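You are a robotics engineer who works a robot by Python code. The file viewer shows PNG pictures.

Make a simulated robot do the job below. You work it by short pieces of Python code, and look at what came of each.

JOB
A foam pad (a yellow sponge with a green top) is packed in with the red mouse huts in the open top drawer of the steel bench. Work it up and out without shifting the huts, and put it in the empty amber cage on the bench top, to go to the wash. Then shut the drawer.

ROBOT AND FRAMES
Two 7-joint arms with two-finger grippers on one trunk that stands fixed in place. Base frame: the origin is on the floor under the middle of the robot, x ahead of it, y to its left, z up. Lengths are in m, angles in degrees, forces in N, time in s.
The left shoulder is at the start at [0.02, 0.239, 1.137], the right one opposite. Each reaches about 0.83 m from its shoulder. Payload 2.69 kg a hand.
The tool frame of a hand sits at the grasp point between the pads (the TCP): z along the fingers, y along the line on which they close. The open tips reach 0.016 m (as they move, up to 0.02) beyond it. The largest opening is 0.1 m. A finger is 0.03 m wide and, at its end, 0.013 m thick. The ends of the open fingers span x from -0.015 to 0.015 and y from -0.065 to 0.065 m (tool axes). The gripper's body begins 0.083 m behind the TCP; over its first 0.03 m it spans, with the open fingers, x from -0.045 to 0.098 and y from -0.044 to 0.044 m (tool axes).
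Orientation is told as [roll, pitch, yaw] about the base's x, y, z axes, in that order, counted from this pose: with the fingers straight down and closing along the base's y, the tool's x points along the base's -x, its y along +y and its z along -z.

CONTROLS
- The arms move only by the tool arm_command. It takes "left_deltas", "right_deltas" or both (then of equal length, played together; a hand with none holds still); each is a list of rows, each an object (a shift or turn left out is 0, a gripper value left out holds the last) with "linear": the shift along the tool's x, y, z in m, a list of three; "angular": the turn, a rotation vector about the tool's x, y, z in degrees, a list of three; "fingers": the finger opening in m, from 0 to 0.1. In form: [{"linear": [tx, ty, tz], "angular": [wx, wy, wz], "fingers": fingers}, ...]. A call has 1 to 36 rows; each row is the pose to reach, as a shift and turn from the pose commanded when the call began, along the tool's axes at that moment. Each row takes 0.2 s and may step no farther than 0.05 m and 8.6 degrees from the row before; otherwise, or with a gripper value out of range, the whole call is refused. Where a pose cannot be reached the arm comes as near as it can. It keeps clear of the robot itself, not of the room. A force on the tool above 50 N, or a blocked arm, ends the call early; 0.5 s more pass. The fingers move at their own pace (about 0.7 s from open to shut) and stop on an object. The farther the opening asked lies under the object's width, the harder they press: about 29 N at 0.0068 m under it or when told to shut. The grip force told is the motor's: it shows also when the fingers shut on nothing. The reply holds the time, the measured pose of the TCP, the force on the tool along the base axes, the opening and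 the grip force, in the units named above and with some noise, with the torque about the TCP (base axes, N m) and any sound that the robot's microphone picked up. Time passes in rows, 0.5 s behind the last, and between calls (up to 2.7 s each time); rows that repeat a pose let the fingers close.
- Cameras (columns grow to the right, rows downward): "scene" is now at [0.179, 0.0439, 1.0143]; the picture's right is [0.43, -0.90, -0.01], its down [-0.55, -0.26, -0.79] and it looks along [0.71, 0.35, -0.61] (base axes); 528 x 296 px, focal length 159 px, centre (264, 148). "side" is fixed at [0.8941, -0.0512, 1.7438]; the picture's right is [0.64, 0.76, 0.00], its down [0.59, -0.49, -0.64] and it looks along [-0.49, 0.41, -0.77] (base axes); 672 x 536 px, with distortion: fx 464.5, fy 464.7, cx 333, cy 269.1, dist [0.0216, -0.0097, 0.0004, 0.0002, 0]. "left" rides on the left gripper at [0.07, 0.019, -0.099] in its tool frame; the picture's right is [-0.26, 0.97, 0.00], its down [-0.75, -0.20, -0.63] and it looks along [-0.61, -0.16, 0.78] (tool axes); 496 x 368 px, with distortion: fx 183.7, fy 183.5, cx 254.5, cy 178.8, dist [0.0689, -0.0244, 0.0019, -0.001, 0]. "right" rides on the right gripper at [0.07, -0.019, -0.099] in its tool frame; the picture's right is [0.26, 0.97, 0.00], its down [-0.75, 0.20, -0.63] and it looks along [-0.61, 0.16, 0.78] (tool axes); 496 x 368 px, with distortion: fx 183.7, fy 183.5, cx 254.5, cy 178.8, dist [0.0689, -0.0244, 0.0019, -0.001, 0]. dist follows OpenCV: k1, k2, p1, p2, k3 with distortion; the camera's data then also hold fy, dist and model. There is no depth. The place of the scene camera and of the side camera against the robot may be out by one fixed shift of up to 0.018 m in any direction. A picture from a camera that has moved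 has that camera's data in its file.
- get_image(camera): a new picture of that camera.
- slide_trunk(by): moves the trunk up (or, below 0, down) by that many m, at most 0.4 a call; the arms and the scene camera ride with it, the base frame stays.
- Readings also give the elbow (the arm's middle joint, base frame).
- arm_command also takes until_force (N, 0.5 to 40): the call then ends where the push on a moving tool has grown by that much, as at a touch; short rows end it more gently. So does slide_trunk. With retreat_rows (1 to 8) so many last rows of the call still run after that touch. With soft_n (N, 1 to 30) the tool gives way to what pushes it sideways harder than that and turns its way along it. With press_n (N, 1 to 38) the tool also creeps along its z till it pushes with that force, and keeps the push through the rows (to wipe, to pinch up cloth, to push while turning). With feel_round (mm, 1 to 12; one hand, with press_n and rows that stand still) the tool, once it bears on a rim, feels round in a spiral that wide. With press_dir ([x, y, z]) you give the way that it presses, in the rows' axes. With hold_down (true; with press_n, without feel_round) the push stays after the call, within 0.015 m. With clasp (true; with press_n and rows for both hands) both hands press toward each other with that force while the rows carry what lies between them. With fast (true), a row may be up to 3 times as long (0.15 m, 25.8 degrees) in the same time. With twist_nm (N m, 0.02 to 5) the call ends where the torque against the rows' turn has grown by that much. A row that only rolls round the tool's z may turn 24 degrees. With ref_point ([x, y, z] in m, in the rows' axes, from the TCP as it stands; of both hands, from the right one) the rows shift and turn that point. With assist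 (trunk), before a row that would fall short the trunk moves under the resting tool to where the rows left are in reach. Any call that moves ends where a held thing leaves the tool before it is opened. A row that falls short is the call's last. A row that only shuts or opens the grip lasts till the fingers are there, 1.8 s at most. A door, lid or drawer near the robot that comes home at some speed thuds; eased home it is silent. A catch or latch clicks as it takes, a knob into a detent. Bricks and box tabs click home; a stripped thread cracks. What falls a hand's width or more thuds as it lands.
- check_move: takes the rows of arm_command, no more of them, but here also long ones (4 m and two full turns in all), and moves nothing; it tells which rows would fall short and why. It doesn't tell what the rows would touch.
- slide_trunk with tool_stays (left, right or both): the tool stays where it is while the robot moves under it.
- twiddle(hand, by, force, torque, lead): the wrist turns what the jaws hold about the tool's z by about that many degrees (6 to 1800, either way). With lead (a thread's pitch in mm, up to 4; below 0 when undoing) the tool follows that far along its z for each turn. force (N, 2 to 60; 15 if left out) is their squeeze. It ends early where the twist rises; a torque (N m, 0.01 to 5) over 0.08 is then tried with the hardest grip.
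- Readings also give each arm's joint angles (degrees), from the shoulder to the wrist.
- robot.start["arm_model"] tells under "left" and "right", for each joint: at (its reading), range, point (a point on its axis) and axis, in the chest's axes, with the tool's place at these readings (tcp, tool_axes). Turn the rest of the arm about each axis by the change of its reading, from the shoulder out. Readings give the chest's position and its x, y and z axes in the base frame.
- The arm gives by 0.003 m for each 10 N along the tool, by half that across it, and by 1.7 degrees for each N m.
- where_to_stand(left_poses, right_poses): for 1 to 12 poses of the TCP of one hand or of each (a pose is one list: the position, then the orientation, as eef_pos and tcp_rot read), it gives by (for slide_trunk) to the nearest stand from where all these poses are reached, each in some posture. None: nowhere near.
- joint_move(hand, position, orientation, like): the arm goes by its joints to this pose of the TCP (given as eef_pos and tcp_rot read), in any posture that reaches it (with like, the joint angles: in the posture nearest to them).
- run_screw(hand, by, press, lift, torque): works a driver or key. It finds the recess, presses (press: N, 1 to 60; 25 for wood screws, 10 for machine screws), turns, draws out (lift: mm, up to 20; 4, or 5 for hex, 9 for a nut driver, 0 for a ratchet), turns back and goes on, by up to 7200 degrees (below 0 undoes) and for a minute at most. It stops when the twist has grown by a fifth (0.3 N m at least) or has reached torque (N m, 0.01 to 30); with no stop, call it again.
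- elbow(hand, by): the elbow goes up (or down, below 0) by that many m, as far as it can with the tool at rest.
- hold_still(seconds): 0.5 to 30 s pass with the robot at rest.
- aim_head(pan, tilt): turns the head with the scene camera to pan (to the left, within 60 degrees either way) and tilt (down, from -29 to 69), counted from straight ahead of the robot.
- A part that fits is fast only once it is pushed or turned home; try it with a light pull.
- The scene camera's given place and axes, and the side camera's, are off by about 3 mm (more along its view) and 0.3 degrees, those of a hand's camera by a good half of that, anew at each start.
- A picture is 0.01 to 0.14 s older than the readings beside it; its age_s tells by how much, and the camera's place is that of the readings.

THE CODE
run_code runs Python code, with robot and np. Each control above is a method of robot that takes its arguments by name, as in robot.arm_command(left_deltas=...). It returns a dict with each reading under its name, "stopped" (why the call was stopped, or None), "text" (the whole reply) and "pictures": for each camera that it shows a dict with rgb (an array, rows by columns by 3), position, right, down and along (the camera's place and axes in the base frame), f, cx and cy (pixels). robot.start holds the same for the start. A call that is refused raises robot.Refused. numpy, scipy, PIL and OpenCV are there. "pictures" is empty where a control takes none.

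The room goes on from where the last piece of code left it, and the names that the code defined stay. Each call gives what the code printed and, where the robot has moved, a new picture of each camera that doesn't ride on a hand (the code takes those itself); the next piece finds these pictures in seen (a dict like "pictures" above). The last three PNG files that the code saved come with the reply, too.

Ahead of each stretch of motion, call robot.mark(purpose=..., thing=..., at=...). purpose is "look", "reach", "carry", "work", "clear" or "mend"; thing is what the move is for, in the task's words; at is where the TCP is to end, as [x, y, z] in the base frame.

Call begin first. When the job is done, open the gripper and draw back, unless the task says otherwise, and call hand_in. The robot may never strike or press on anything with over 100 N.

Request:
begin()

```text
The code runs in /workdir/runs/start0.
time: 0.0
left_eef_pos: [0.3449, 0.3548, 1.3155]
left_tcp_rot: [0.0, 1.2, 0.0]
left_wrist_force: [0.7, -0.1, -0.2]
left_wrist_torque: [-0.05, 0.0, 0.02]
left_width: 0.1002
left_grasp_force: 0.1
left_joint angles: [171.9, -12.7, -40.3, 82.0, 15.1, -99.9, -37.0]
left_elbow: [0.084, 0.1861, 1.4459]
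right_eef_pos: [0.4257, 0.0703, 1.2278]
right_tcp_rot: [-0.1, 0.1, 0.0]
right_wrist_force: [0.3, -0.3, 0.0]
right_wrist_torque: [-0.03, -0.01, 0.0]
right_width: 0.1
right_grasp_force: 0.0
right_joint angles: [151.8, -16.4, 41.4, 55.2, -8.0, -92.6, 43.0]
right_elbow: [0.1815, -0.1317, 1.3943]
trunk travel left (down, up): [-0.364, 0.326]
chest position: [0.0196, -0.0001, 1.137]
chest axes: [[0.9999, -0.0001, -0.0172], [0.0001, 1.0, -0.0001], [0.0172, 0.0, 0.9999]]
head pan, tilt: [25.6, 36.7]
at 0 s; pictures: scene, side
```

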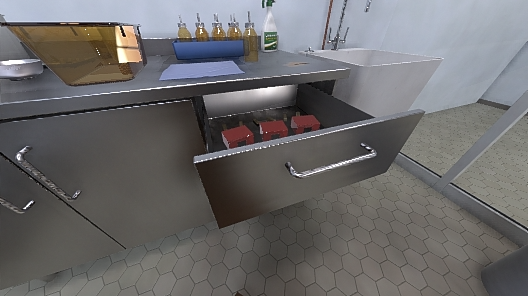

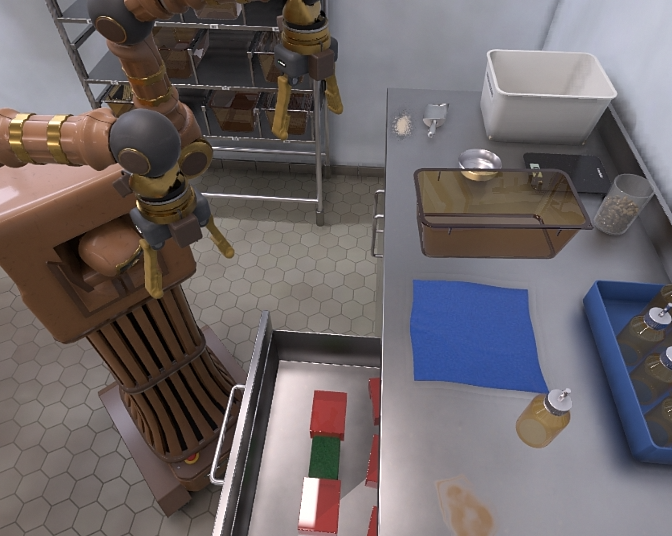

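```python
from PIL import Image
import cv2, json
st=robot.start
print(st.keys())
for k,v in st['pictures'].items():
    print(k,{a:b for a,b in v.items() if a!='rgb'})
print(st['arm_model'])
P={}
for c in ['scene','side','left','right']:
    r=robot.get_image(camera=c)
    P[c]=r['pictures'][c]
    print(c,{a:b for a,b in P[c].items() if a!='rgb'})
def save(p,name,s=2,box=None):
    im=Image.fromarray(np.asarray(p['rgb'] if isinstance(p,dict) else p).astype(np.uint8))
    if box: im=im.crop(box)
    im=im.resize((int(im.width*s),int(im.height*s)),Image.LANCZOS)
    im.save(name)
save(P['left'],'l.png');save(P['right'],'r.png');save(P['scene'],'s.png',3)
```

```text
dict_keys(['stopped', 'text', 'time', 'left_eef_pos', 'left_tcp_rot', 'left_wrist_force', 'left_wrist_torque', 'left_width', 'left_grasp_force', 'left_joint angles', 'left_elbow', 'right_eef_pos', 'right_tcp_rot', 'right_wrist_force', 'right_wrist_torque', 'right_width', 'right_grasp_force', 'right_joint angles', 'right_elbow', 'trunk travel left (down, up)', 'chest position', 'chest axes', 'head pan, tilt', 'pictures', 'arm_model'])
scene {'position': array([0.179 , 0.0439, 1.0143]), 'right': array([ 0.4316, -0.902 , -0.0074]), 'down': array([-0.553 , -0.2581, -0.7922]), 'along': array([ 0.7127,  0.346 , -0.6102]), 'f': 158.7, 'cx': 264.0, 'cy': 148.0, 'age_s': 0.026}
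right {'position': array([0.3564, 0.0527, 1.3277]), 'right': array([-2.589e-01,  9.659e-01, -2.000e-04]), 'down': array([0.7512, 0.2014, 0.6287]), 'along': array([ 0.6072,  0.1625, -0.7777]), 'f': 183.7, 'cx': 254.5, 'cy': 178.8, 'fy': 183.5, 'dist': array([ 0.0689, -0.0244,  0.0019, -0.001 ,  0.    ]), 'model': 'radial', 'age_s': 0.022}
left {'position': array([0.2765, 0.373 , 1.4162]), 'right': array([ 0.2572,  0.9663, -0.0091]), 'down': array([ 0.7647, -0.1978,  0.6133]), 'along': array([ 0.5907, -0.1647, -0.7899]), 'f': 183.7, 'cx': 254.5, 'cy': 178.8, 'fy': 183.5, 'dist': array([ 0.0689, -0.0244,  0.0019, -0.001 ,  0.    ]), 'model': 'radial', 'age_s': 0.016}
side {'position': array([ 0.8941, -0.0512,  1.7438]), 'right': array([0.6449, 0.7642, 0.    ]), 'down': array([ 0.5855, -0.4941, -0.6427]), 'along': array([-0.4912,  0.4145, -0.7661]), 'f': 464.5, 'cx': 333.0, 'cy': 269.1, 'fy': 464.7, 'dist': array([ 0.0216, -0.0097,  0.0004,  0.0002,  0.    ]), 'model': 'radial', 'age_s': 0.045}
{'left': {'at': [171.93, -12.69, -40.26, 82.03, 15.07, -99.85, -37.03], 'range': [[-66.0, 170.0], [-23.0, 147.0], [-147.0, 147.0], [2.0, 144.0], [-164.0, 164.0], [-115.0, 115.0], [-172.0, 172.0]], 'point': [[0.0004, 0.1697, 0.0004], [0.0004, 0.2388, 0.0005], [0.0121, 0.2175, 0.0941], [0.0622, 0.1865, 0.3139], [0.1372, 0.2341, 0.3593], [0.2958, 0.3542, 0.3959], [0.2966, 0.3541, 0.3409]], 'axis': [[0.0, -1.0, -0.0001], [-0.9924, 0.0, 0.1234], [-0.1204, 0.2198, -0.9681], [-0.6206, 0.7445, 0.2462], [-0.784, -0.5939, -0.1806], [0.6023, -0.7982, 0.0098], [-0.0136, 0.002, 0.9999]], 'slides': [False, False, False, False, False, False, False], 'tcp': [0.2986, 0.3538, 0.1909], 'tool_axes': [[-0.9999, -0.0002, -0.0136], [-0.0002, 1.0, -0.002], [0.0136, -0.002, -0.9999]]}, 'right': {'at': [151.79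, -16.39, 41.39, 55.21, -7.98, -92.61, 43.04], 'range': [[-66.0, 170.0], [-23.0, 147.0], [-147.0, 147.0], [2.0, 144.0], [-164.0, 164.0], [-115.0, 115.0], [-172.0, 172.0]], 'point': [[0.0004, -0.1698, 0.0004], [0.0004, -0.2389, 0.0004], [0.0429, -0.2116, 0.0829], [0.1591, -0.1292, 0.2604], [0.2293, -0.0681, 0.2963], [0.3767, 0.0699, 0.3102], [0.3785, 0.0698, 0.2552]], 'axis': [[0.0, -1.0, -0.0001], [0.8893, 0.0, -0.4574], [0.4388, 0.2821, 0.8531], [-0.6847, 0.7198, 0.1142], [0.7282, 0.6819, 0.0687], [0.682, -0.7309, 0.0245], [0.0337, -0.0021, -0.9994]], 'slides': [False, False, False, False, False, False, False], 'tcp': [0.3836, 0.0695, 0.1053], 'tool_axes': [[-0.9994, 0.0001, -0.0337], [0.0001, 1.0, -0.0021], [0.0337, -0.0021, -0.9994]]}}
scene {'position': array([0.179 , 0.0439, 1.0143]), 'right': array([ 0.4316, -0.902 , -0.0074]), 'down': array([-0.553 , -0.2581, -0.7922]), 'along': array([ 0.7127,  0.346 , -0.6102]), 'f': 158.7, 'cx': 264.0, 'cy': 148.0, 'age_s': 0.026}
side {'position': array([ 0.8941, -0.0512,  1.7438]), 'right': array([0.6449, 0.7642, 0.    ]), 'down': array([ 0.5855, -0.4941, -0.6427]), 'along': array([-0.4912,  0.4145, -0.7661]), 'f': 464.5, 'cx': 333.0, 'cy': 269.1, 'fy': 464.7, 'dist': array([ 0.0216, -0.0097,  0.0004,  0.0002,  0.    ]), 'model': 'radial', 'age_s': 0.045}
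left {'position': array([0.2765, 0.373 , 1.4162]), 'right': array([ 0.2572,  0.9663, -0.0091]), 'down': array([ 0.7647, -0.1978,  0.6133]), 'along': array([ 0.5907, -0.1647, -0.7899]), 'f': 183.7, 'cx': 254.5, 'cy': 178.8, 'fy': 183.5, 'dist': array([ 0.0689, -0.0244,  0.0019, -0.001 ,  0.    ]), 'model': 'radial', 'age_s': 0.016}
right {'position': array([0.3564, 0.0527, 1.3277]), 'right': array([-2.589e-01,  9.659e-01, -2.000e-04]), 'down': array([0.7512, 0.2014, 0.6287]), 'along': array([ 0.6072,  0.1625, -0.7777]), 'f': 183.7, 'cx': 254.5, 'cy': 178.8, 'fy': 183.5, 'dist': array([ 0.0689, -0.0244,  0.0019, -0.001 ,  0.    ]), 'model': 'radial', 'age_s': 0.022}
at 0 s; pictures: l.png, r.png, s.png
```

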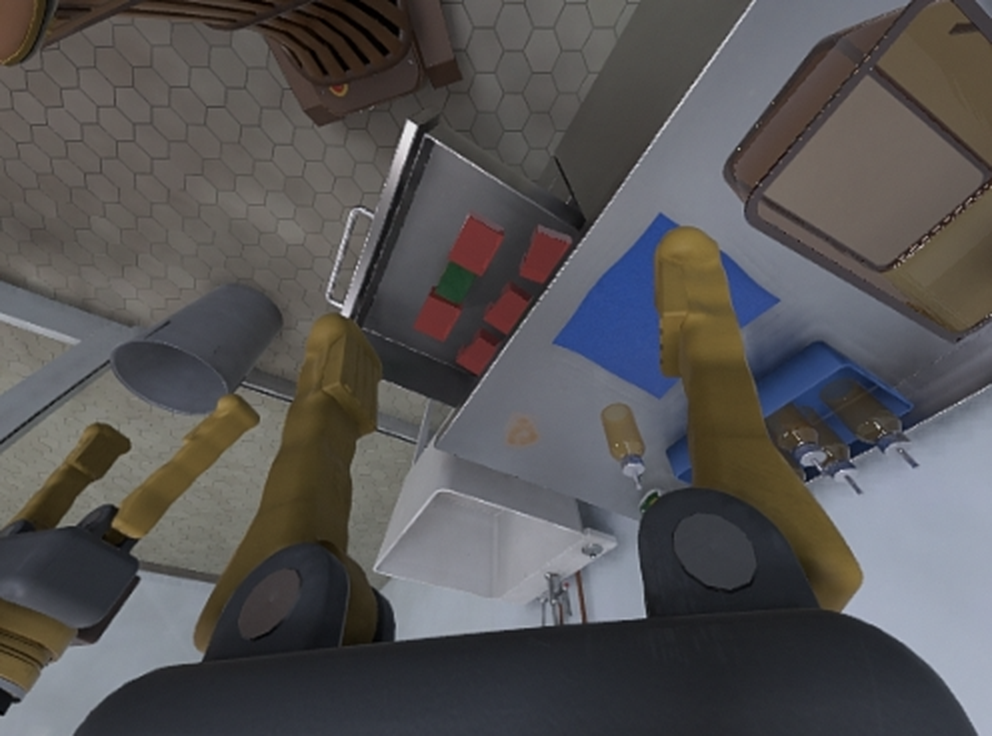

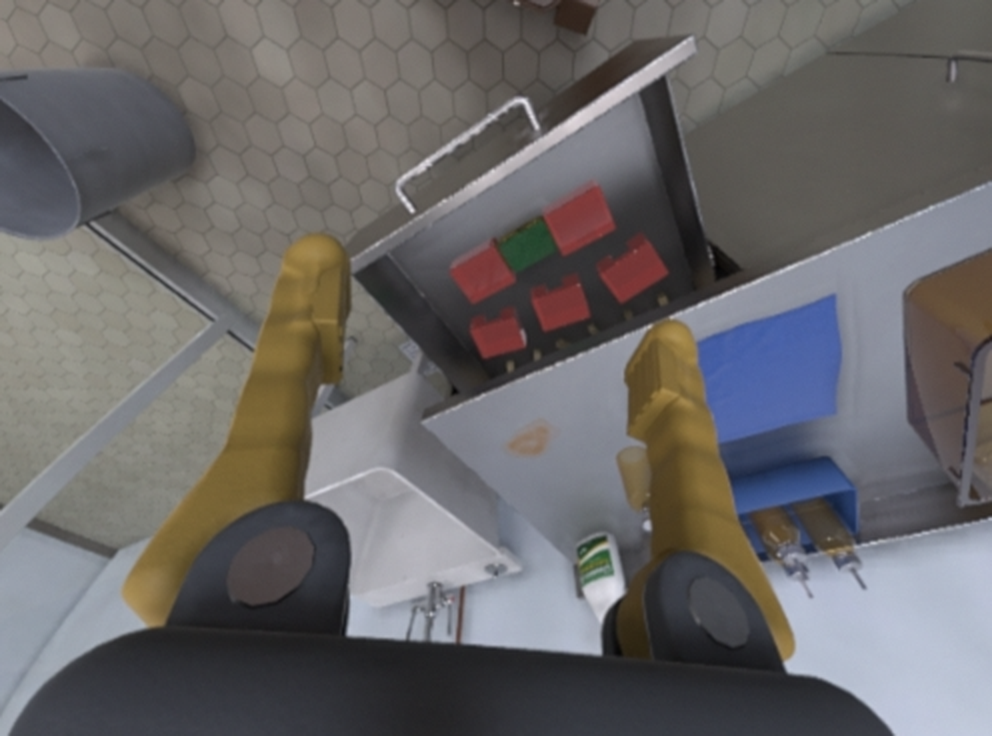

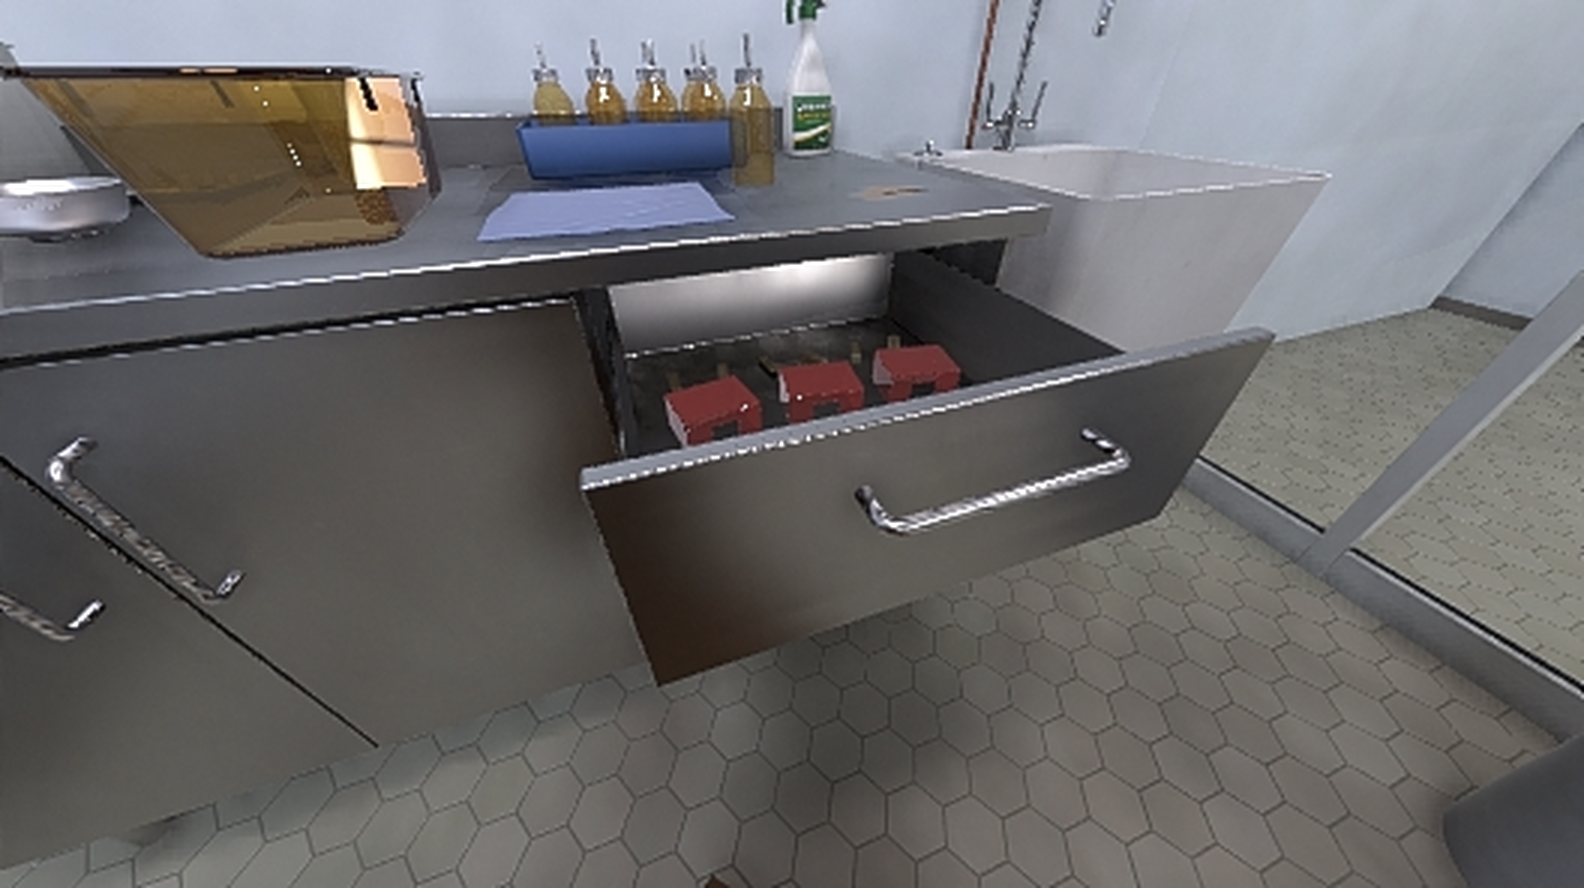

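```python
def grab(c,n=6):
    ims=[];
    for i in range(n):
        p=robot.get_image(camera=c)['pictures'][c]; ims.append(np.asarray(p['rgb']).astype(float))
    p=dict(p); p['rgb']=np.mean(ims,0); return p
for c in P: P[c]=grab(c,4)
from PIL import ImageDraw
def crop(p,name,box,s,grid=10,gain=1.0,pts=None):
    a=np.clip((np.asarray(p['rgb'])/255.)**(1/gain)*255,0,255)
    im=Image.fromarray(a.astype(np.uint8)).crop(box)
    im=im.resize((int(im.width*s),int(im.height*s)),Image.BICUBIC)
    d=ImageDraw.Draw(im)
    for x in range((box[0]//grid+1)*grid,box[2],grid):
        X=(x-box[0]+.5)*s; d.line([X,0,X,8],fill='yellow'); d.text((X-8,10),str(x),fill='yellow')
        for y in range((box[1]//grid+1)*grid,box[3],grid):
            Y=(y-box[1]+.5)*s; d.ellipse([X-1,Y-1,X+1,Y+1],fill='cyan')
    for y in range((box[1]//grid+1)*grid,box[3],grid):
        Y=(y-box[1]+.5)*s; d.line([0,Y,8,Y],fill='yellow'); d.text((10,Y-5),str(y),fill='yellow')
    if pts is not None:
        for q in pts:
            X=(q[0]-box[0]+.5)*s;Y=(q[1]-box[1]+.5)*s
            d.line([X-6,Y,X+6,Y],fill='magenta');d.line([X,Y-6,X,Y+6],fill='magenta')
    im.save(name)
crop(P['side'],'a.png',(200,300,400,536),5,gain=1.3)
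crop(P['right'],'b.png',(210,70,350,200),8,gain=1.5)
crop(P['left'],'c.png',(190,90,300,200),9,gain=1.5)
```

```text
at 0 s; pictures: a.png, b.png, c.png
```

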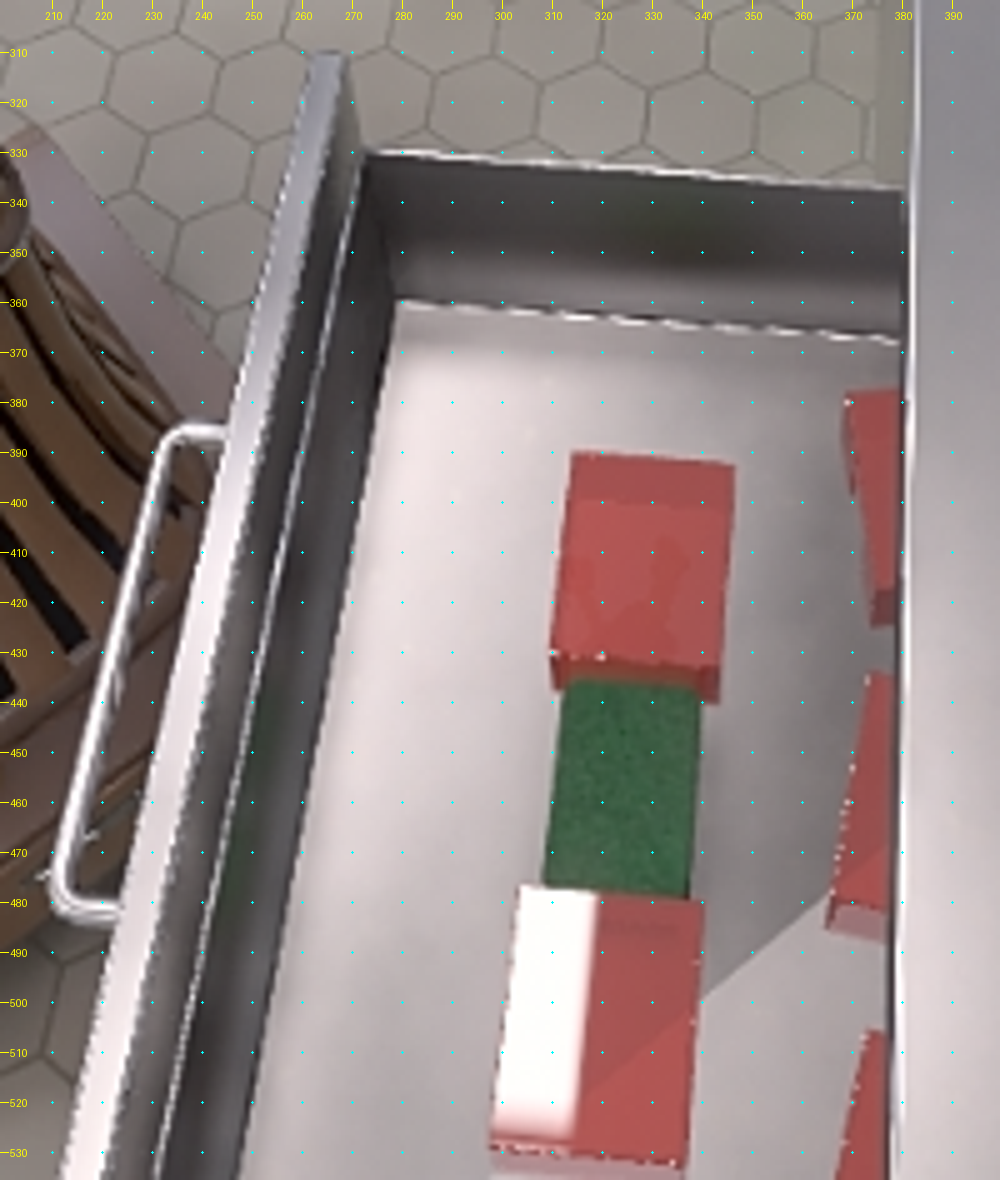

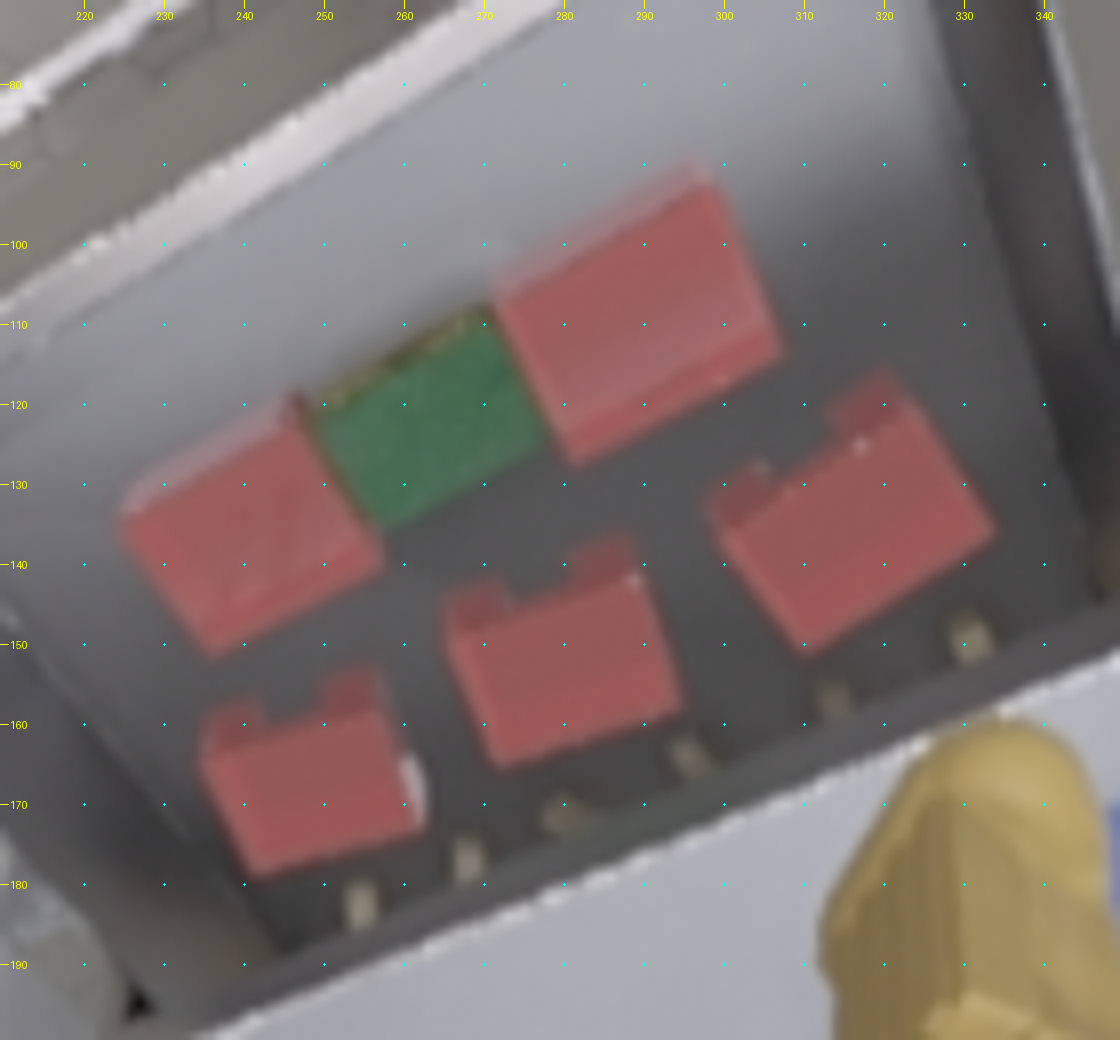

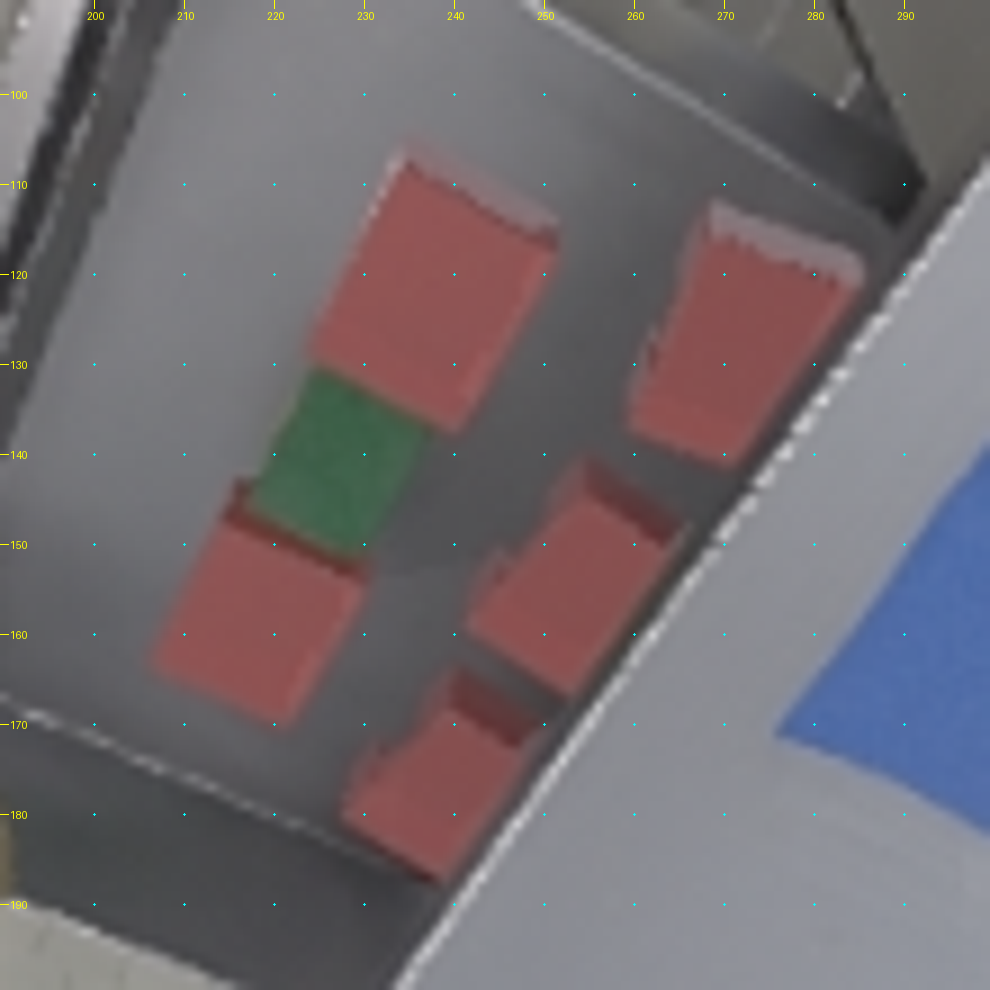

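```python
def ray(p,u,v):
    fx=p['f'];fy=p.get('fy',fx)
    if 'dist' in p:
        K=np.array([[fx,0,p['cx']],[0,fy,p['cy']],[0,0,1.]])
        x,y=cv2.undistortPointsIter(np.array([[[u,v]]],float),K,np.array(p['dist'],float),None,None,(3,50,1e-9))[0,0]
    else: x=(u-p['cx'])/fx;y=(v-p['cy'])/fy
    d=x*np.array(p['right'])+y*np.array(p['down'])+np.array(p['along'])
    return np.array(p['position'],float),d/np.linalg.norm(d)
def proj(p,X):
    d=np.array(X,float)-p['position']
    z=d@p['along'];x=d@p['right']/z;y=d@p['down']/z
    fx=p['f'];fy=p.get('fy',fx)
    if 'dist' in p:
        k1,k2,p1,p2,k3=p['dist'];r=x*x+y*y;g=1+k1*r+k2*r*r+k3*r**3
        x,y=x*g+2*p1*x*y+p2*(r+2*x*x),y*g+p1*(r+2*y*y)+2*p2*x*y
    return np.array([fx*x+p['cx'],fy*y+p['cy']])
def tri(obs):
    A=np.zeros((3,3));b=np.zeros(3)
    for p,uv in obs:
        o,d=ray(p,*uv);M=np.eye(3)-np.outer(d,d);A+=M;b+=M@o
    X=np.linalg.solve(A,b)
    return X,[np.round(proj(p,X)-uv,1) for p,uv in obs]
def onz(p,uv,z):
    o,d=ray(p,*uv);return o+d*(z-o[2])/d[2]
np.set_printoptions(precision=4,suppress=True)
S,R,L,C=P['side'],P['right'],P['left'],P['scene']
F={'A1':[(313.7,390),(298,92),(234.7,107.3)],'A2':[(346.5,392.5),(307.5,113.5),(251.7,117)],'A3':[(343.5,433),(281.5,127.5),(240,137.7)],'A4':[(309.7,430.5),(271.5,106.5),(223.7,129)],
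'B1':[(303.5,476.5),(245.5,122.5),(214.3,147.5)],'B2':[(340.5,480),(257.5,140),(230.7,154)],'B3':[(337,532.5),(236,151.7),(221,170.7)],'B4':[(297.5,528.5),(224.5,134.5),(206,163.5)]}
for k,v in F.items():
    print(k,*tri(list(zip([S,R,L],v))), tri(list(zip([R,L],v[1:])))[0])
crop(P['right'],'b.png',(160,0,370,150),6,gain=1.2)
crop(P['left'],'c.png',(150,50,300,230),6,gain=1.2)
crop(P['scene'],'a.png',(180,60,440,240),5,gain=1.3)
```

```text
A1 [0.4739 0.2358 0.6731] [array([-1.7,  1.1]), array([ 1.2, -0.5]), array([0.6, 0.8])] [0.4748 0.2336 0.6669]
A2 [0.5291 0.2931 0.6739] [array([-2.2,  0.5]), array([ 0.4, -0.9]), array([1.4, 1.1])] [0.5259 0.2898 0.6798]
A3 [0.6002 0.2211 0.6782] [array([-2.4,  0.3]), array([ 0. , -0.5]), array([1.4, 0.8])] [0.5947 0.2185 0.6875]
A4 [0.5437 0.1651 0.6731] [array([-2.8,  0.6]), array([0.4, 0.7]), array([1., 0.])] [0.5406 0.1623 0.6779]
B1 [0.6163 0.092  0.6767] [array([-2.6,  1. ]), array([ 0.9, -0.4]), array([0.8, 0.7])] [0.6165 0.0888 0.6738]
B2 [0.6722 0.1511 0.671 ] [array([-2.2,  0.5]), array([ 0.4, -1.1]), array([1.1, 1.2])] [0.6686 0.1492 0.6757]
B3 [0.7432 0.0786 0.6798] [array([-3.1,  0.2]), array([-0.1, -0.5]), array([1.4, 0.7])] [0.7328 0.0785 0.6937]
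B4 [0.6856 0.0227 0.6756] [array([-2.8,  0.1]), array([-0.,  0.]), array([1.2, 0.3])] [0.6782 0.0231 0.6867]
at 0 s; pictures: b.png, c.png, a.png
```

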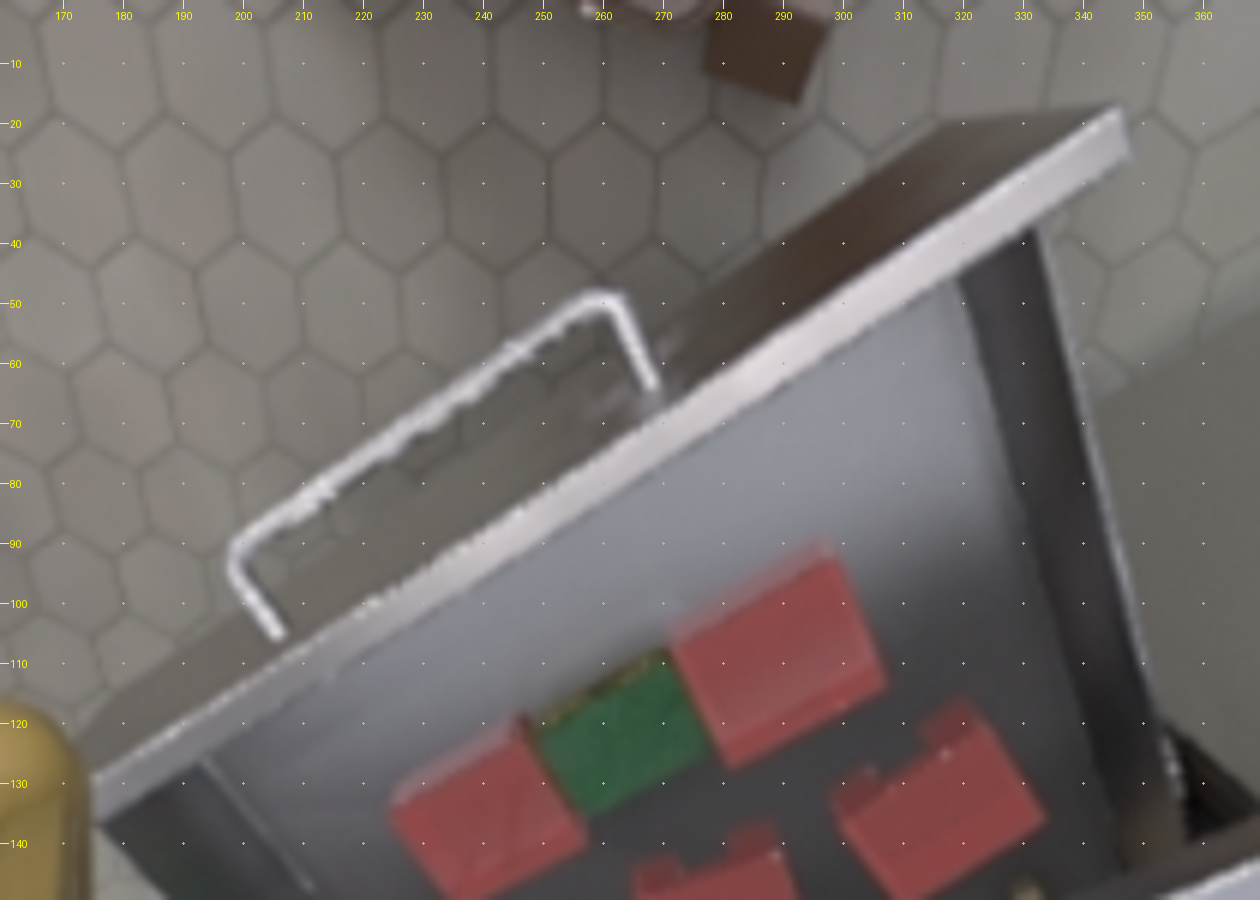

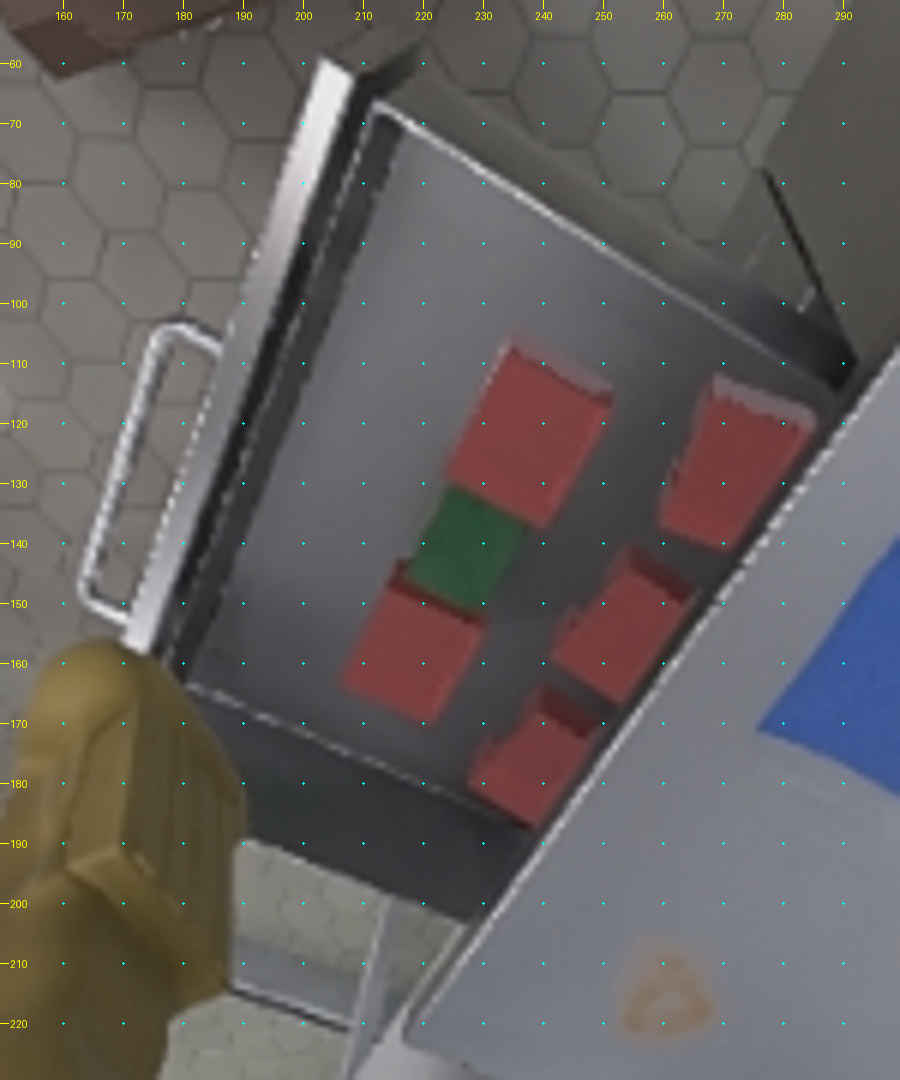

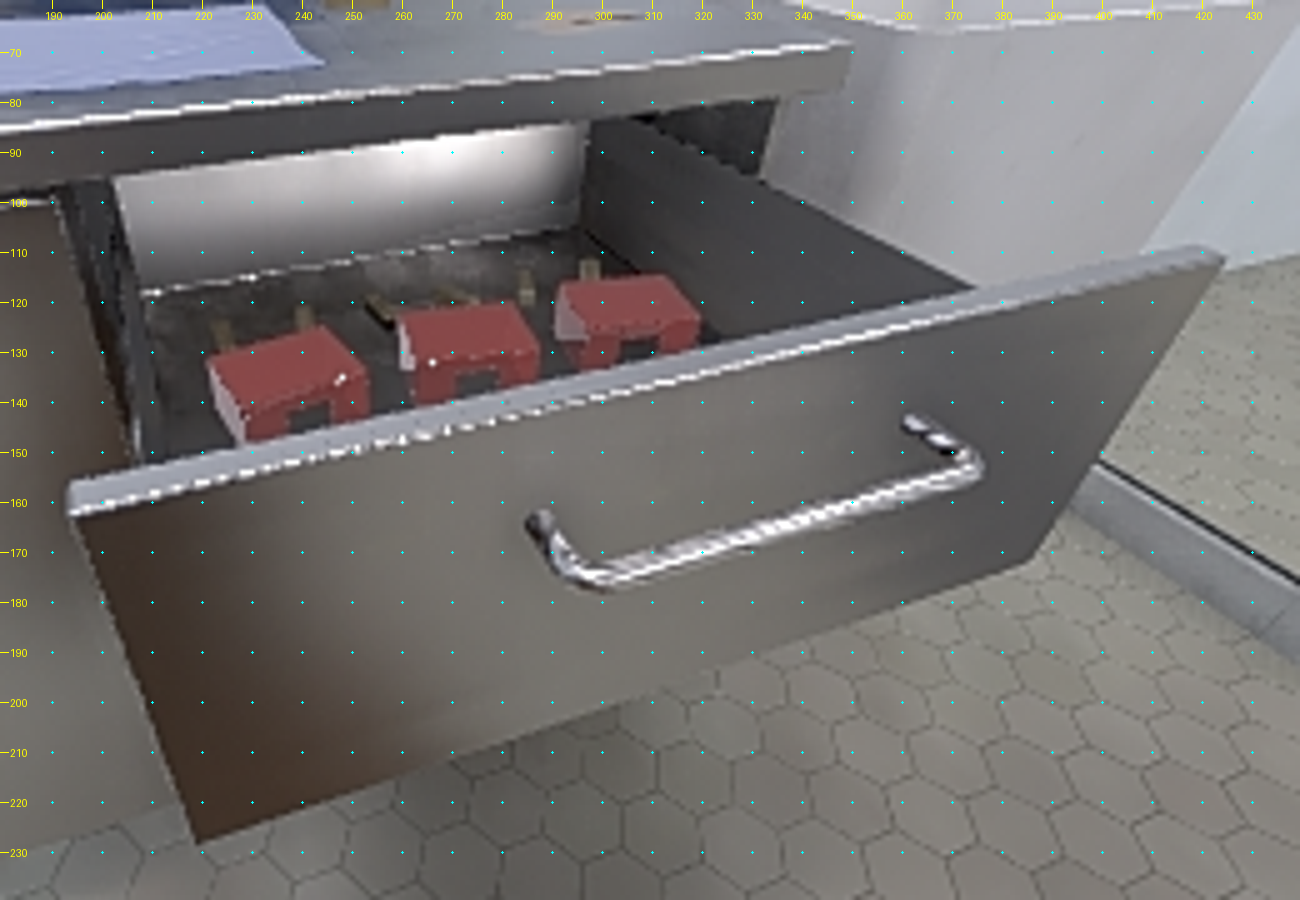

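```python
crop(P['side'],'a.png',(370,140,620,410),4.5,gain=1.2)
crop(P['left'],'c.png',(310,0,496,210),6,gain=1.3)
crop(P['scene'],'b.png',(0,0,260,120),5.5,gain=1.3)
```

```text
at 0 s; pictures: a.png, c.png, b.png
```

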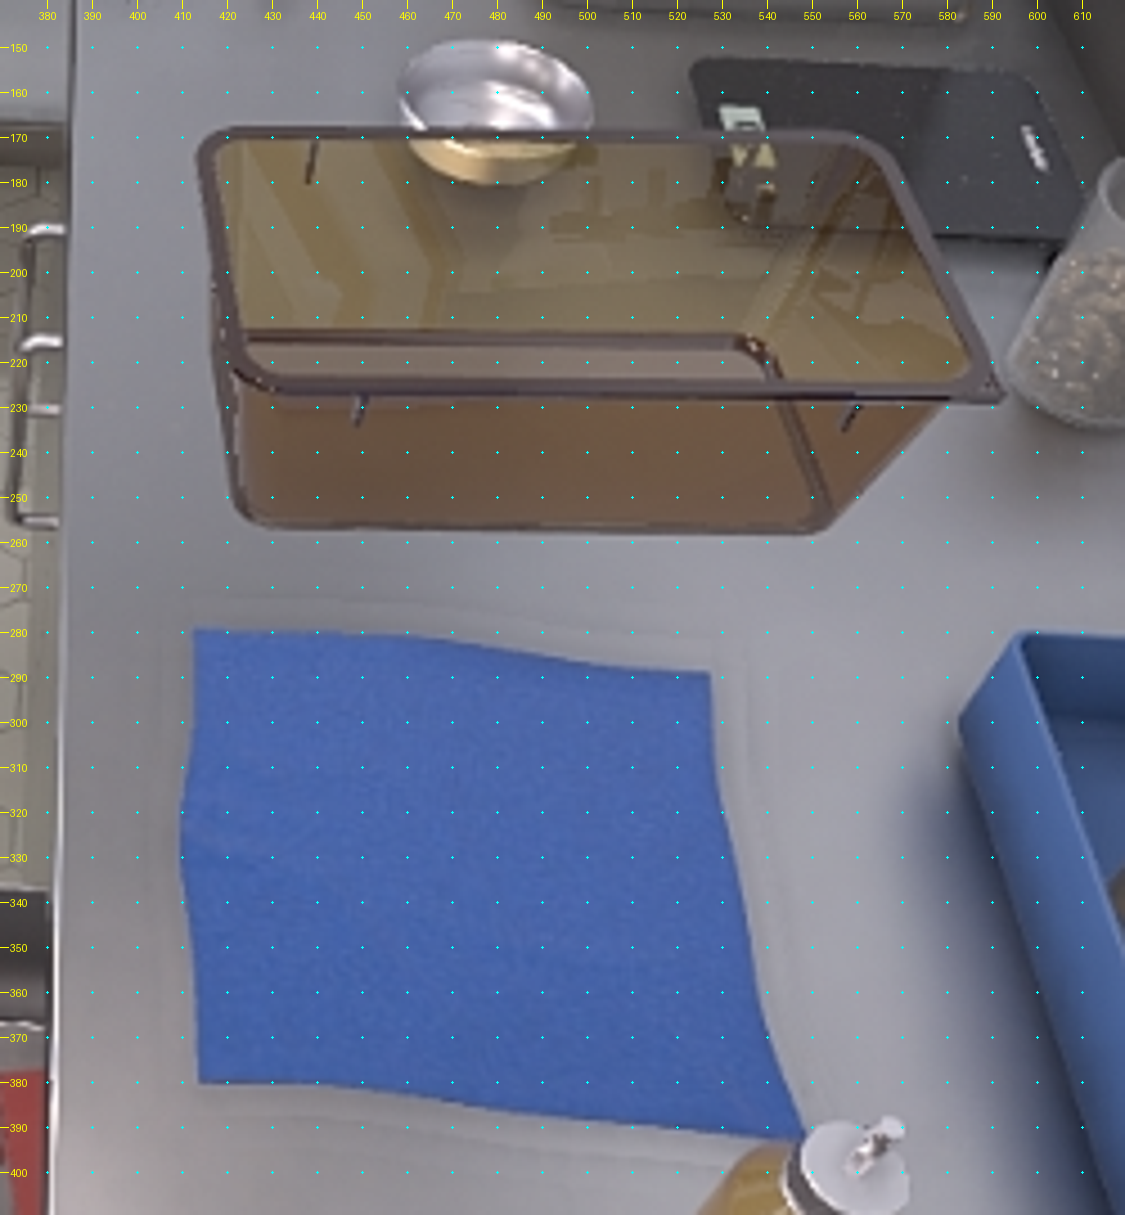

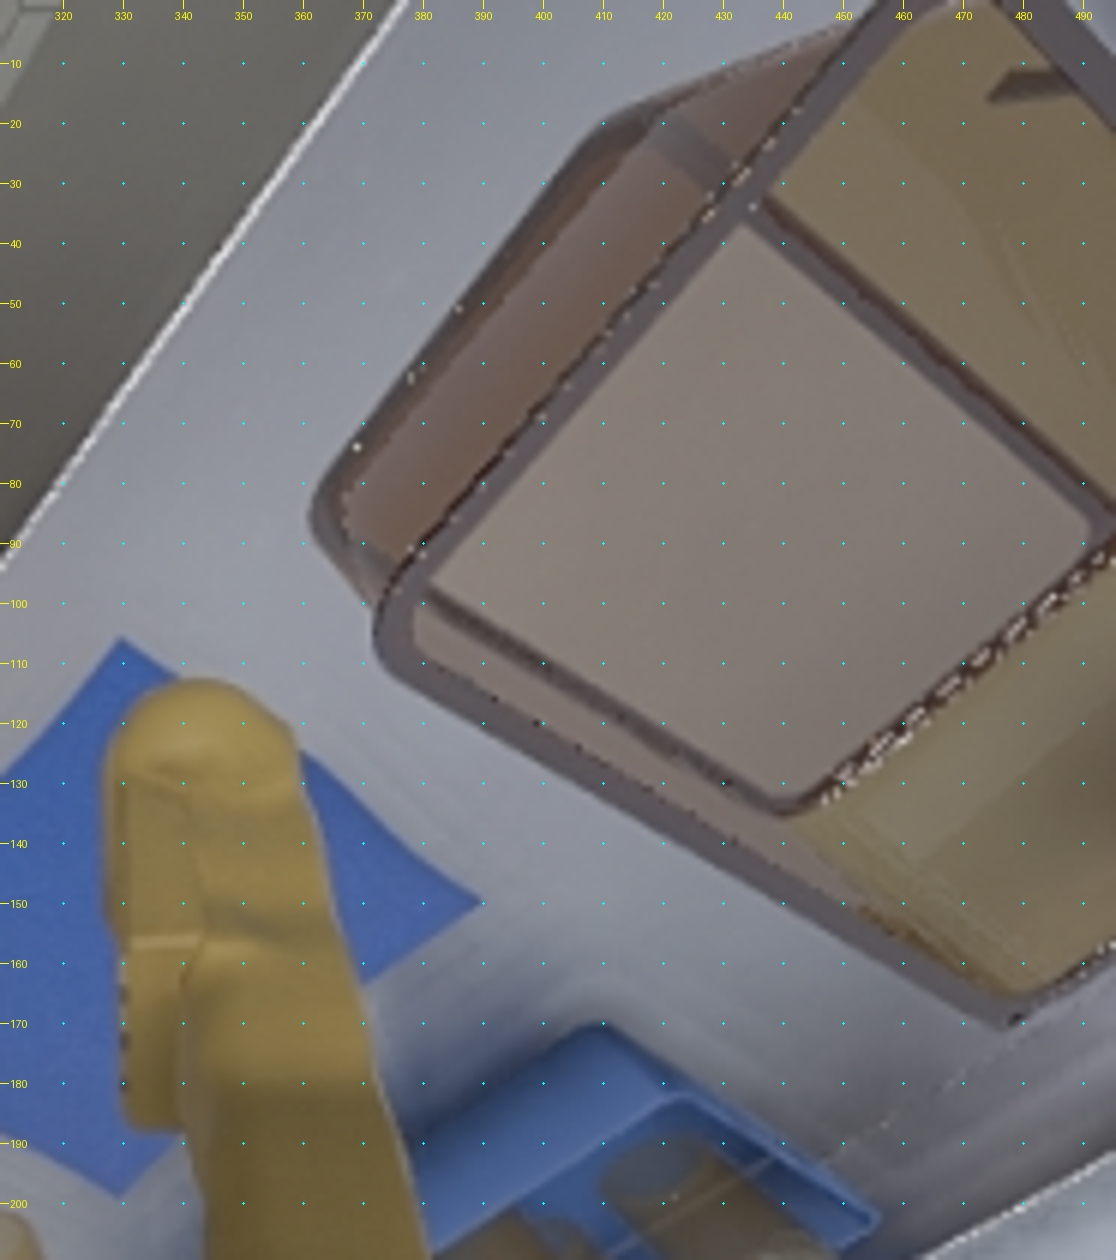

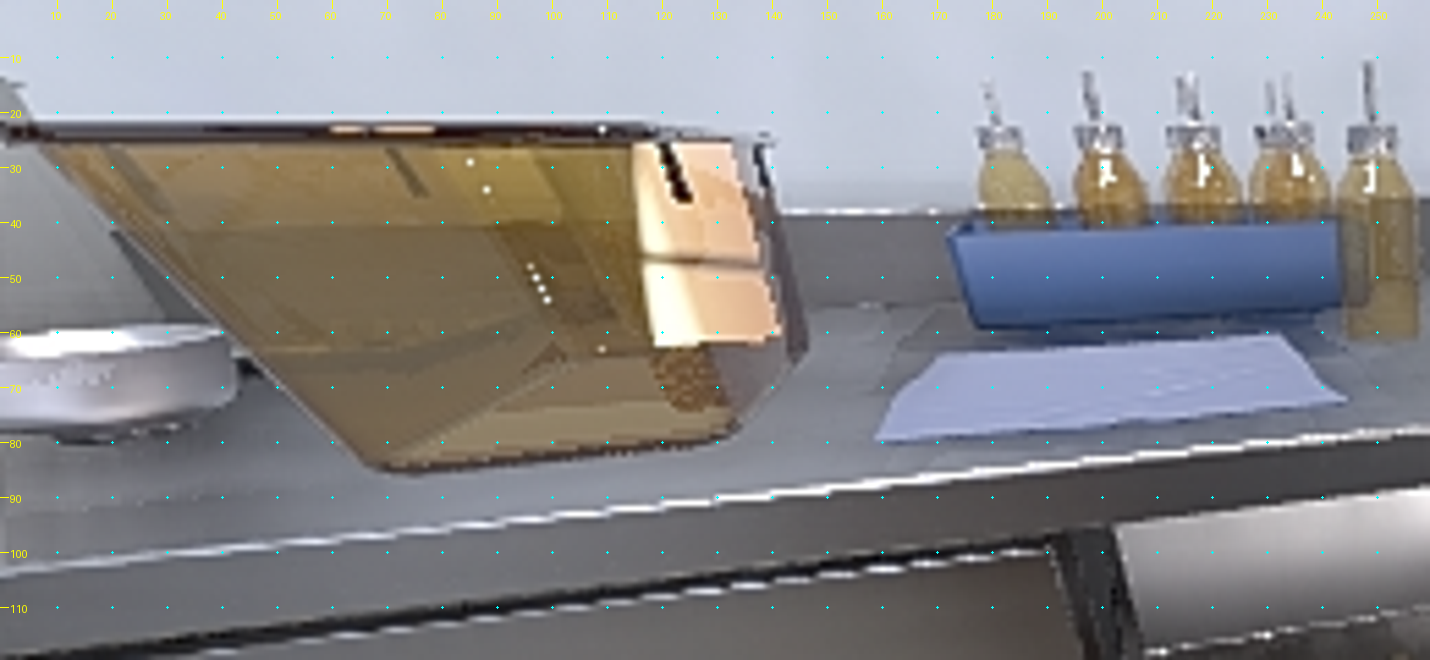

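```python
from scipy.optimize import least_squares
from scipy.spatial.transform import Rotation as Rot
OBS={k:dict(zip(['side','right','left'],v)) for k,v in F.items()}
OBS.update({
'D1':dict(side=(261.7,310),right=(346,16.7),left=(203,59),scene=(193,162.5)),
'D2':dict(side=(268.5,310.7),right=(348,25),left=(208.5,62),scene=(193.5,156)),
'D4':dict(scene=(219,228.5),right=(317,20.5)),
'HL':dict(side=(233.5,387.5),right=(260.5,49),left=(177,104.5),scene=(298,175)),
'HR':dict(side=(212.5,480),right=(198.5,92),left=(164,149),scene=(374.5,152.5)),
'BoxL':dict(side=(272.5,330),right=(331.5,37.5),left=(211.7,66.7)),
'Bench':dict(scene=(349.5,68.3),left=(216.5,221.7),right=(211,211)),
'c1':dict(side=(412.5,279.3),left=(329.6,105.6),scene=(158.5,79.7),right=(417.5,147)),
'c2':dict(side=(527.4,288.7),left=(389.8,149.8),scene=(170,64),right=(418,206.5)),
'c3':dict(side=(548.5,393.3),left=(329.5,199.2),scene=(232.5,60.7)),
'c4':dict(side=(413.5,380),left=(275.5,171.2),scene=(245,72.5)),
'cgT_br':dict(side=(593,228),left=(477,171),scene=(140,24.5)),
'cgB_br':dict(side=(552.5,257),left=(440.5,135.5),scene=(146,64.5)),
'cgB_fr':dict(side=(423.5,255.5),left=(361,85.5),scene=(131.5,79)),
'C1':dict(right=(323.3,119.5),left=(267.5,115.5),scene=(228.5,142)),
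'C3':dict(right=(310.3,151.5),left=(271,141.7),scene=(244,124.5)),
'C4':dict(right=(299.3,136.5),left=(259,137),scene=(252.5,135)),
'M1':dict(right=(289.5,141),left=(254.5,144.3),scene=(262,132.5)),
'M3':dict(right=(271.5,166),left=(252.7,167.2),scene=(282,120)),
'M4':dict(right=(265,149.3),left=(241,159),scene=(287.5,128.7)),
})
cams=['side','scene','right','left']
keys=list(OBS)
def adj(p,dp,dr):
    q=dict(p);Rm=Rot.from_rotvec(dr).as_matrix()
    q['position']=p['position']+dp
    for a in ['right','down','along']: q[a]=Rm@p[a]
    return q
def mk(x):
    sh=x[:3];Q={}
    for i,c in enumerate(cams):
        dp=x[3+6*i:6+6*i]+(sh if i<2 else 0);Q[c]=adj(P[c],dp,x[6+6*i:9+6*i])
    return Q
def res(x):
    Q=mk(x);r=list(x[:3]/0.010)
    for i in range(4):
        s=1 if i<2 else .6
        r+=list(x[3+6*i:6+6*i]/(0.003*s))+list(x[6+6*i:9+6*i]/np.radians(.3*s))
    for j,k in enumerate(keys):
        X=x[27+3*j:30+3*j]
        for c,uv in OBS[k].items(): r+=list((proj(Q[c],X)-uv)/0.6)
    return np.array(r)
x0=np.r_[np.zeros(27),np.concatenate([tri([(P[c],uv) for c,uv in OBS[k].items()])[0] for k in keys])]
sol=least_squares(res,x0,loss='soft_l1')
print(sol.cost,sol.x[:3]);print(sol.x[3:27].reshape(4,6))
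Q=mk(sol.x);X={k:sol.x[27+3*j:30+3*j] for j,k in enumerate(keys)}
for k in keys: print(k,X[k],[np.round(proj(Q[c],X[k])-uv,1) for c,uv in OBS[k].items()])
```

```text
39.41796375120215 [-0.0055 -0.002  -0.0075]
[[-0.0015 -0.0003  0.001  -0.0021  0.003  -0.0009]
 [ 0.001   0.0001 -0.0017  0.0007 -0.0024 -0.0037]
 [-0.0006  0.     -0.0004 -0.0006  0.005   0.0008]
 [ 0.0008  0.      0.0006  0.0004 -0.0015  0.0019]]
A1 [0.4702 0.2329 0.6803] [array([0.1, 0.2]), array([0.9, 0. ]), array([-0.9,  0. ])]
A2 [0.5256 0.2902 0.6788] [array([-0., -0.]), array([ 0. , -0.3]), array([0.2, 0.4])]
A3 [0.5961 0.219  0.6824] [array([-0. , -0.1]), array([-0.3, -0. ]), array([ 0.2, -0. ])]
A4 [0.5402 0.1639 0.6779] [array([-0.3,  0.1]), array([0.2, 1.3]), array([-0. , -0.8])]
B1 [0.6115 0.0913 0.6827] [array([-0.1,  0.1]), array([0.8, 0.2]), array([-0.4, -0.1])]
B2 [0.6672 0.1491 0.6767] [array([ 0.2, -0. ]), array([ 0.1, -0.5]), array([-0.2,  0.5])]
B3 [0.7383 0.0778 0.6838] [array([-0. , -0.1]), array([-0.4,  0. ]), array([ 0.4, -0.1])]
B4 [0.6808 0.0221 0.6792] [array([-0., -0.]), array([-0.3,  0.4]), array([ 0.1, -0.6])]
D1 [0.294  0.2239 0.8347] [array([0.2, 0.3]), array([ 0.5, -0.1]), array([-0.2, -0.3]), array([ 0.4, -0.1])]
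D2 [0.3048 0.2345 0.8352] [array([-0.3, -0.1]), array([0.2, 0.4]), array([-0.2,  0.3]), array([-0.2,  0.3])]
D4 [0.2951 0.2227 0.6176] [array([-0., -0.]), array([-0.,  0.])]
HL [0.3896 0.0745 0.7808] [array([ 0.1, -0.1]), array([-1.1, -0.1]), array([ 0.2, -0.2]), array([-0.2, -0.1])]
HR [ 0.5267 -0.0606  0.7799] [array([-0.3, -0.1]), array([-0.3,  0.8]), array([-0.3,  0. ]), array([-0.5,  0.2])]
BoxL [0.3244 0.2268 0.783 ] [array([ 0.1, -0.2]), array([-0.2, -2. ]), array([0.5, 1.9])]
Bench [0.8788 0.0334 0.8824] [array([ 0.1, -0. ]), array([0.1, 1.1]), array([ 0.1, -0.7])]
c1 [0.4823 0.5297 0.8841] [array([-0.1, -0.2]), array([0.2, 0.5]), array([-0.4,  0. ]), array([-0.4, -0.3])]
c2 [0.6721 0.7108 0.883 ] [array([-0.4,  0. ]), array([0.6, 0. ]), array([0.2, 0.2]), array([-0.2,  0.3])]
c3 [0.8505 0.524  0.8825] [array([0.1, 0.1]), array([-0.2, -0.2]), array([-0.3, -0.2])]
c4 [0.6621 0.3434 0.8842] [array([ 0.1, -0.1]), array([-0.2, -0.1]), array([0.1, 0. ])]
cgT_br [0.6973 0.8467 1.0127] [array([-0.1, -0.5]), array([0.1, 0.3]), array([0.4, 0.6])]
cgB_br [0.6548 0.8415 0.8816] [array([0.2, 0.3]), array([-0.1, -0.8]), array([-0. , -1.5])]
cgB_fr [0.4501 0.6038 0.8859] [array([0.4, 0.1]), array([-0.5,  0.1]), array([-0.8,  0.1])]
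C1 [0.5318 0.3523 0.6831] [array([-0. ,  0.3]), array([-0.1, -0.2]), array([-0.1,  0. ])]
C3 [0.6402 0.3505 0.7008] [array([-0.2, -3.1]), array([ 1.5, -0. ]), array([ 0.4, -0.5])]
C4 [0.6132 0.2987 0.6798] [array([0.1, 0. ]), array([ 0.2, -0.3]), array([ 0.4, -0.1])]
M1 [0.6397 0.2708 0.6825] [array([0.4, 0.3]), array([-0.1, -0.4]), array([0.6, 0. ])]
M3 [0.7555 0.2342 0.6898] [array([ 0. , -1.6]), array([0.5, 0.4]), array([ 0.2, -0.2])]
M4 [0.6956 0.1897 0.6883] [array([0.6, 0.3]), array([-0.4,  0. ]), array([0.2, 0.3])]
at 0 s; pictures: none, as the robot has not moved
```

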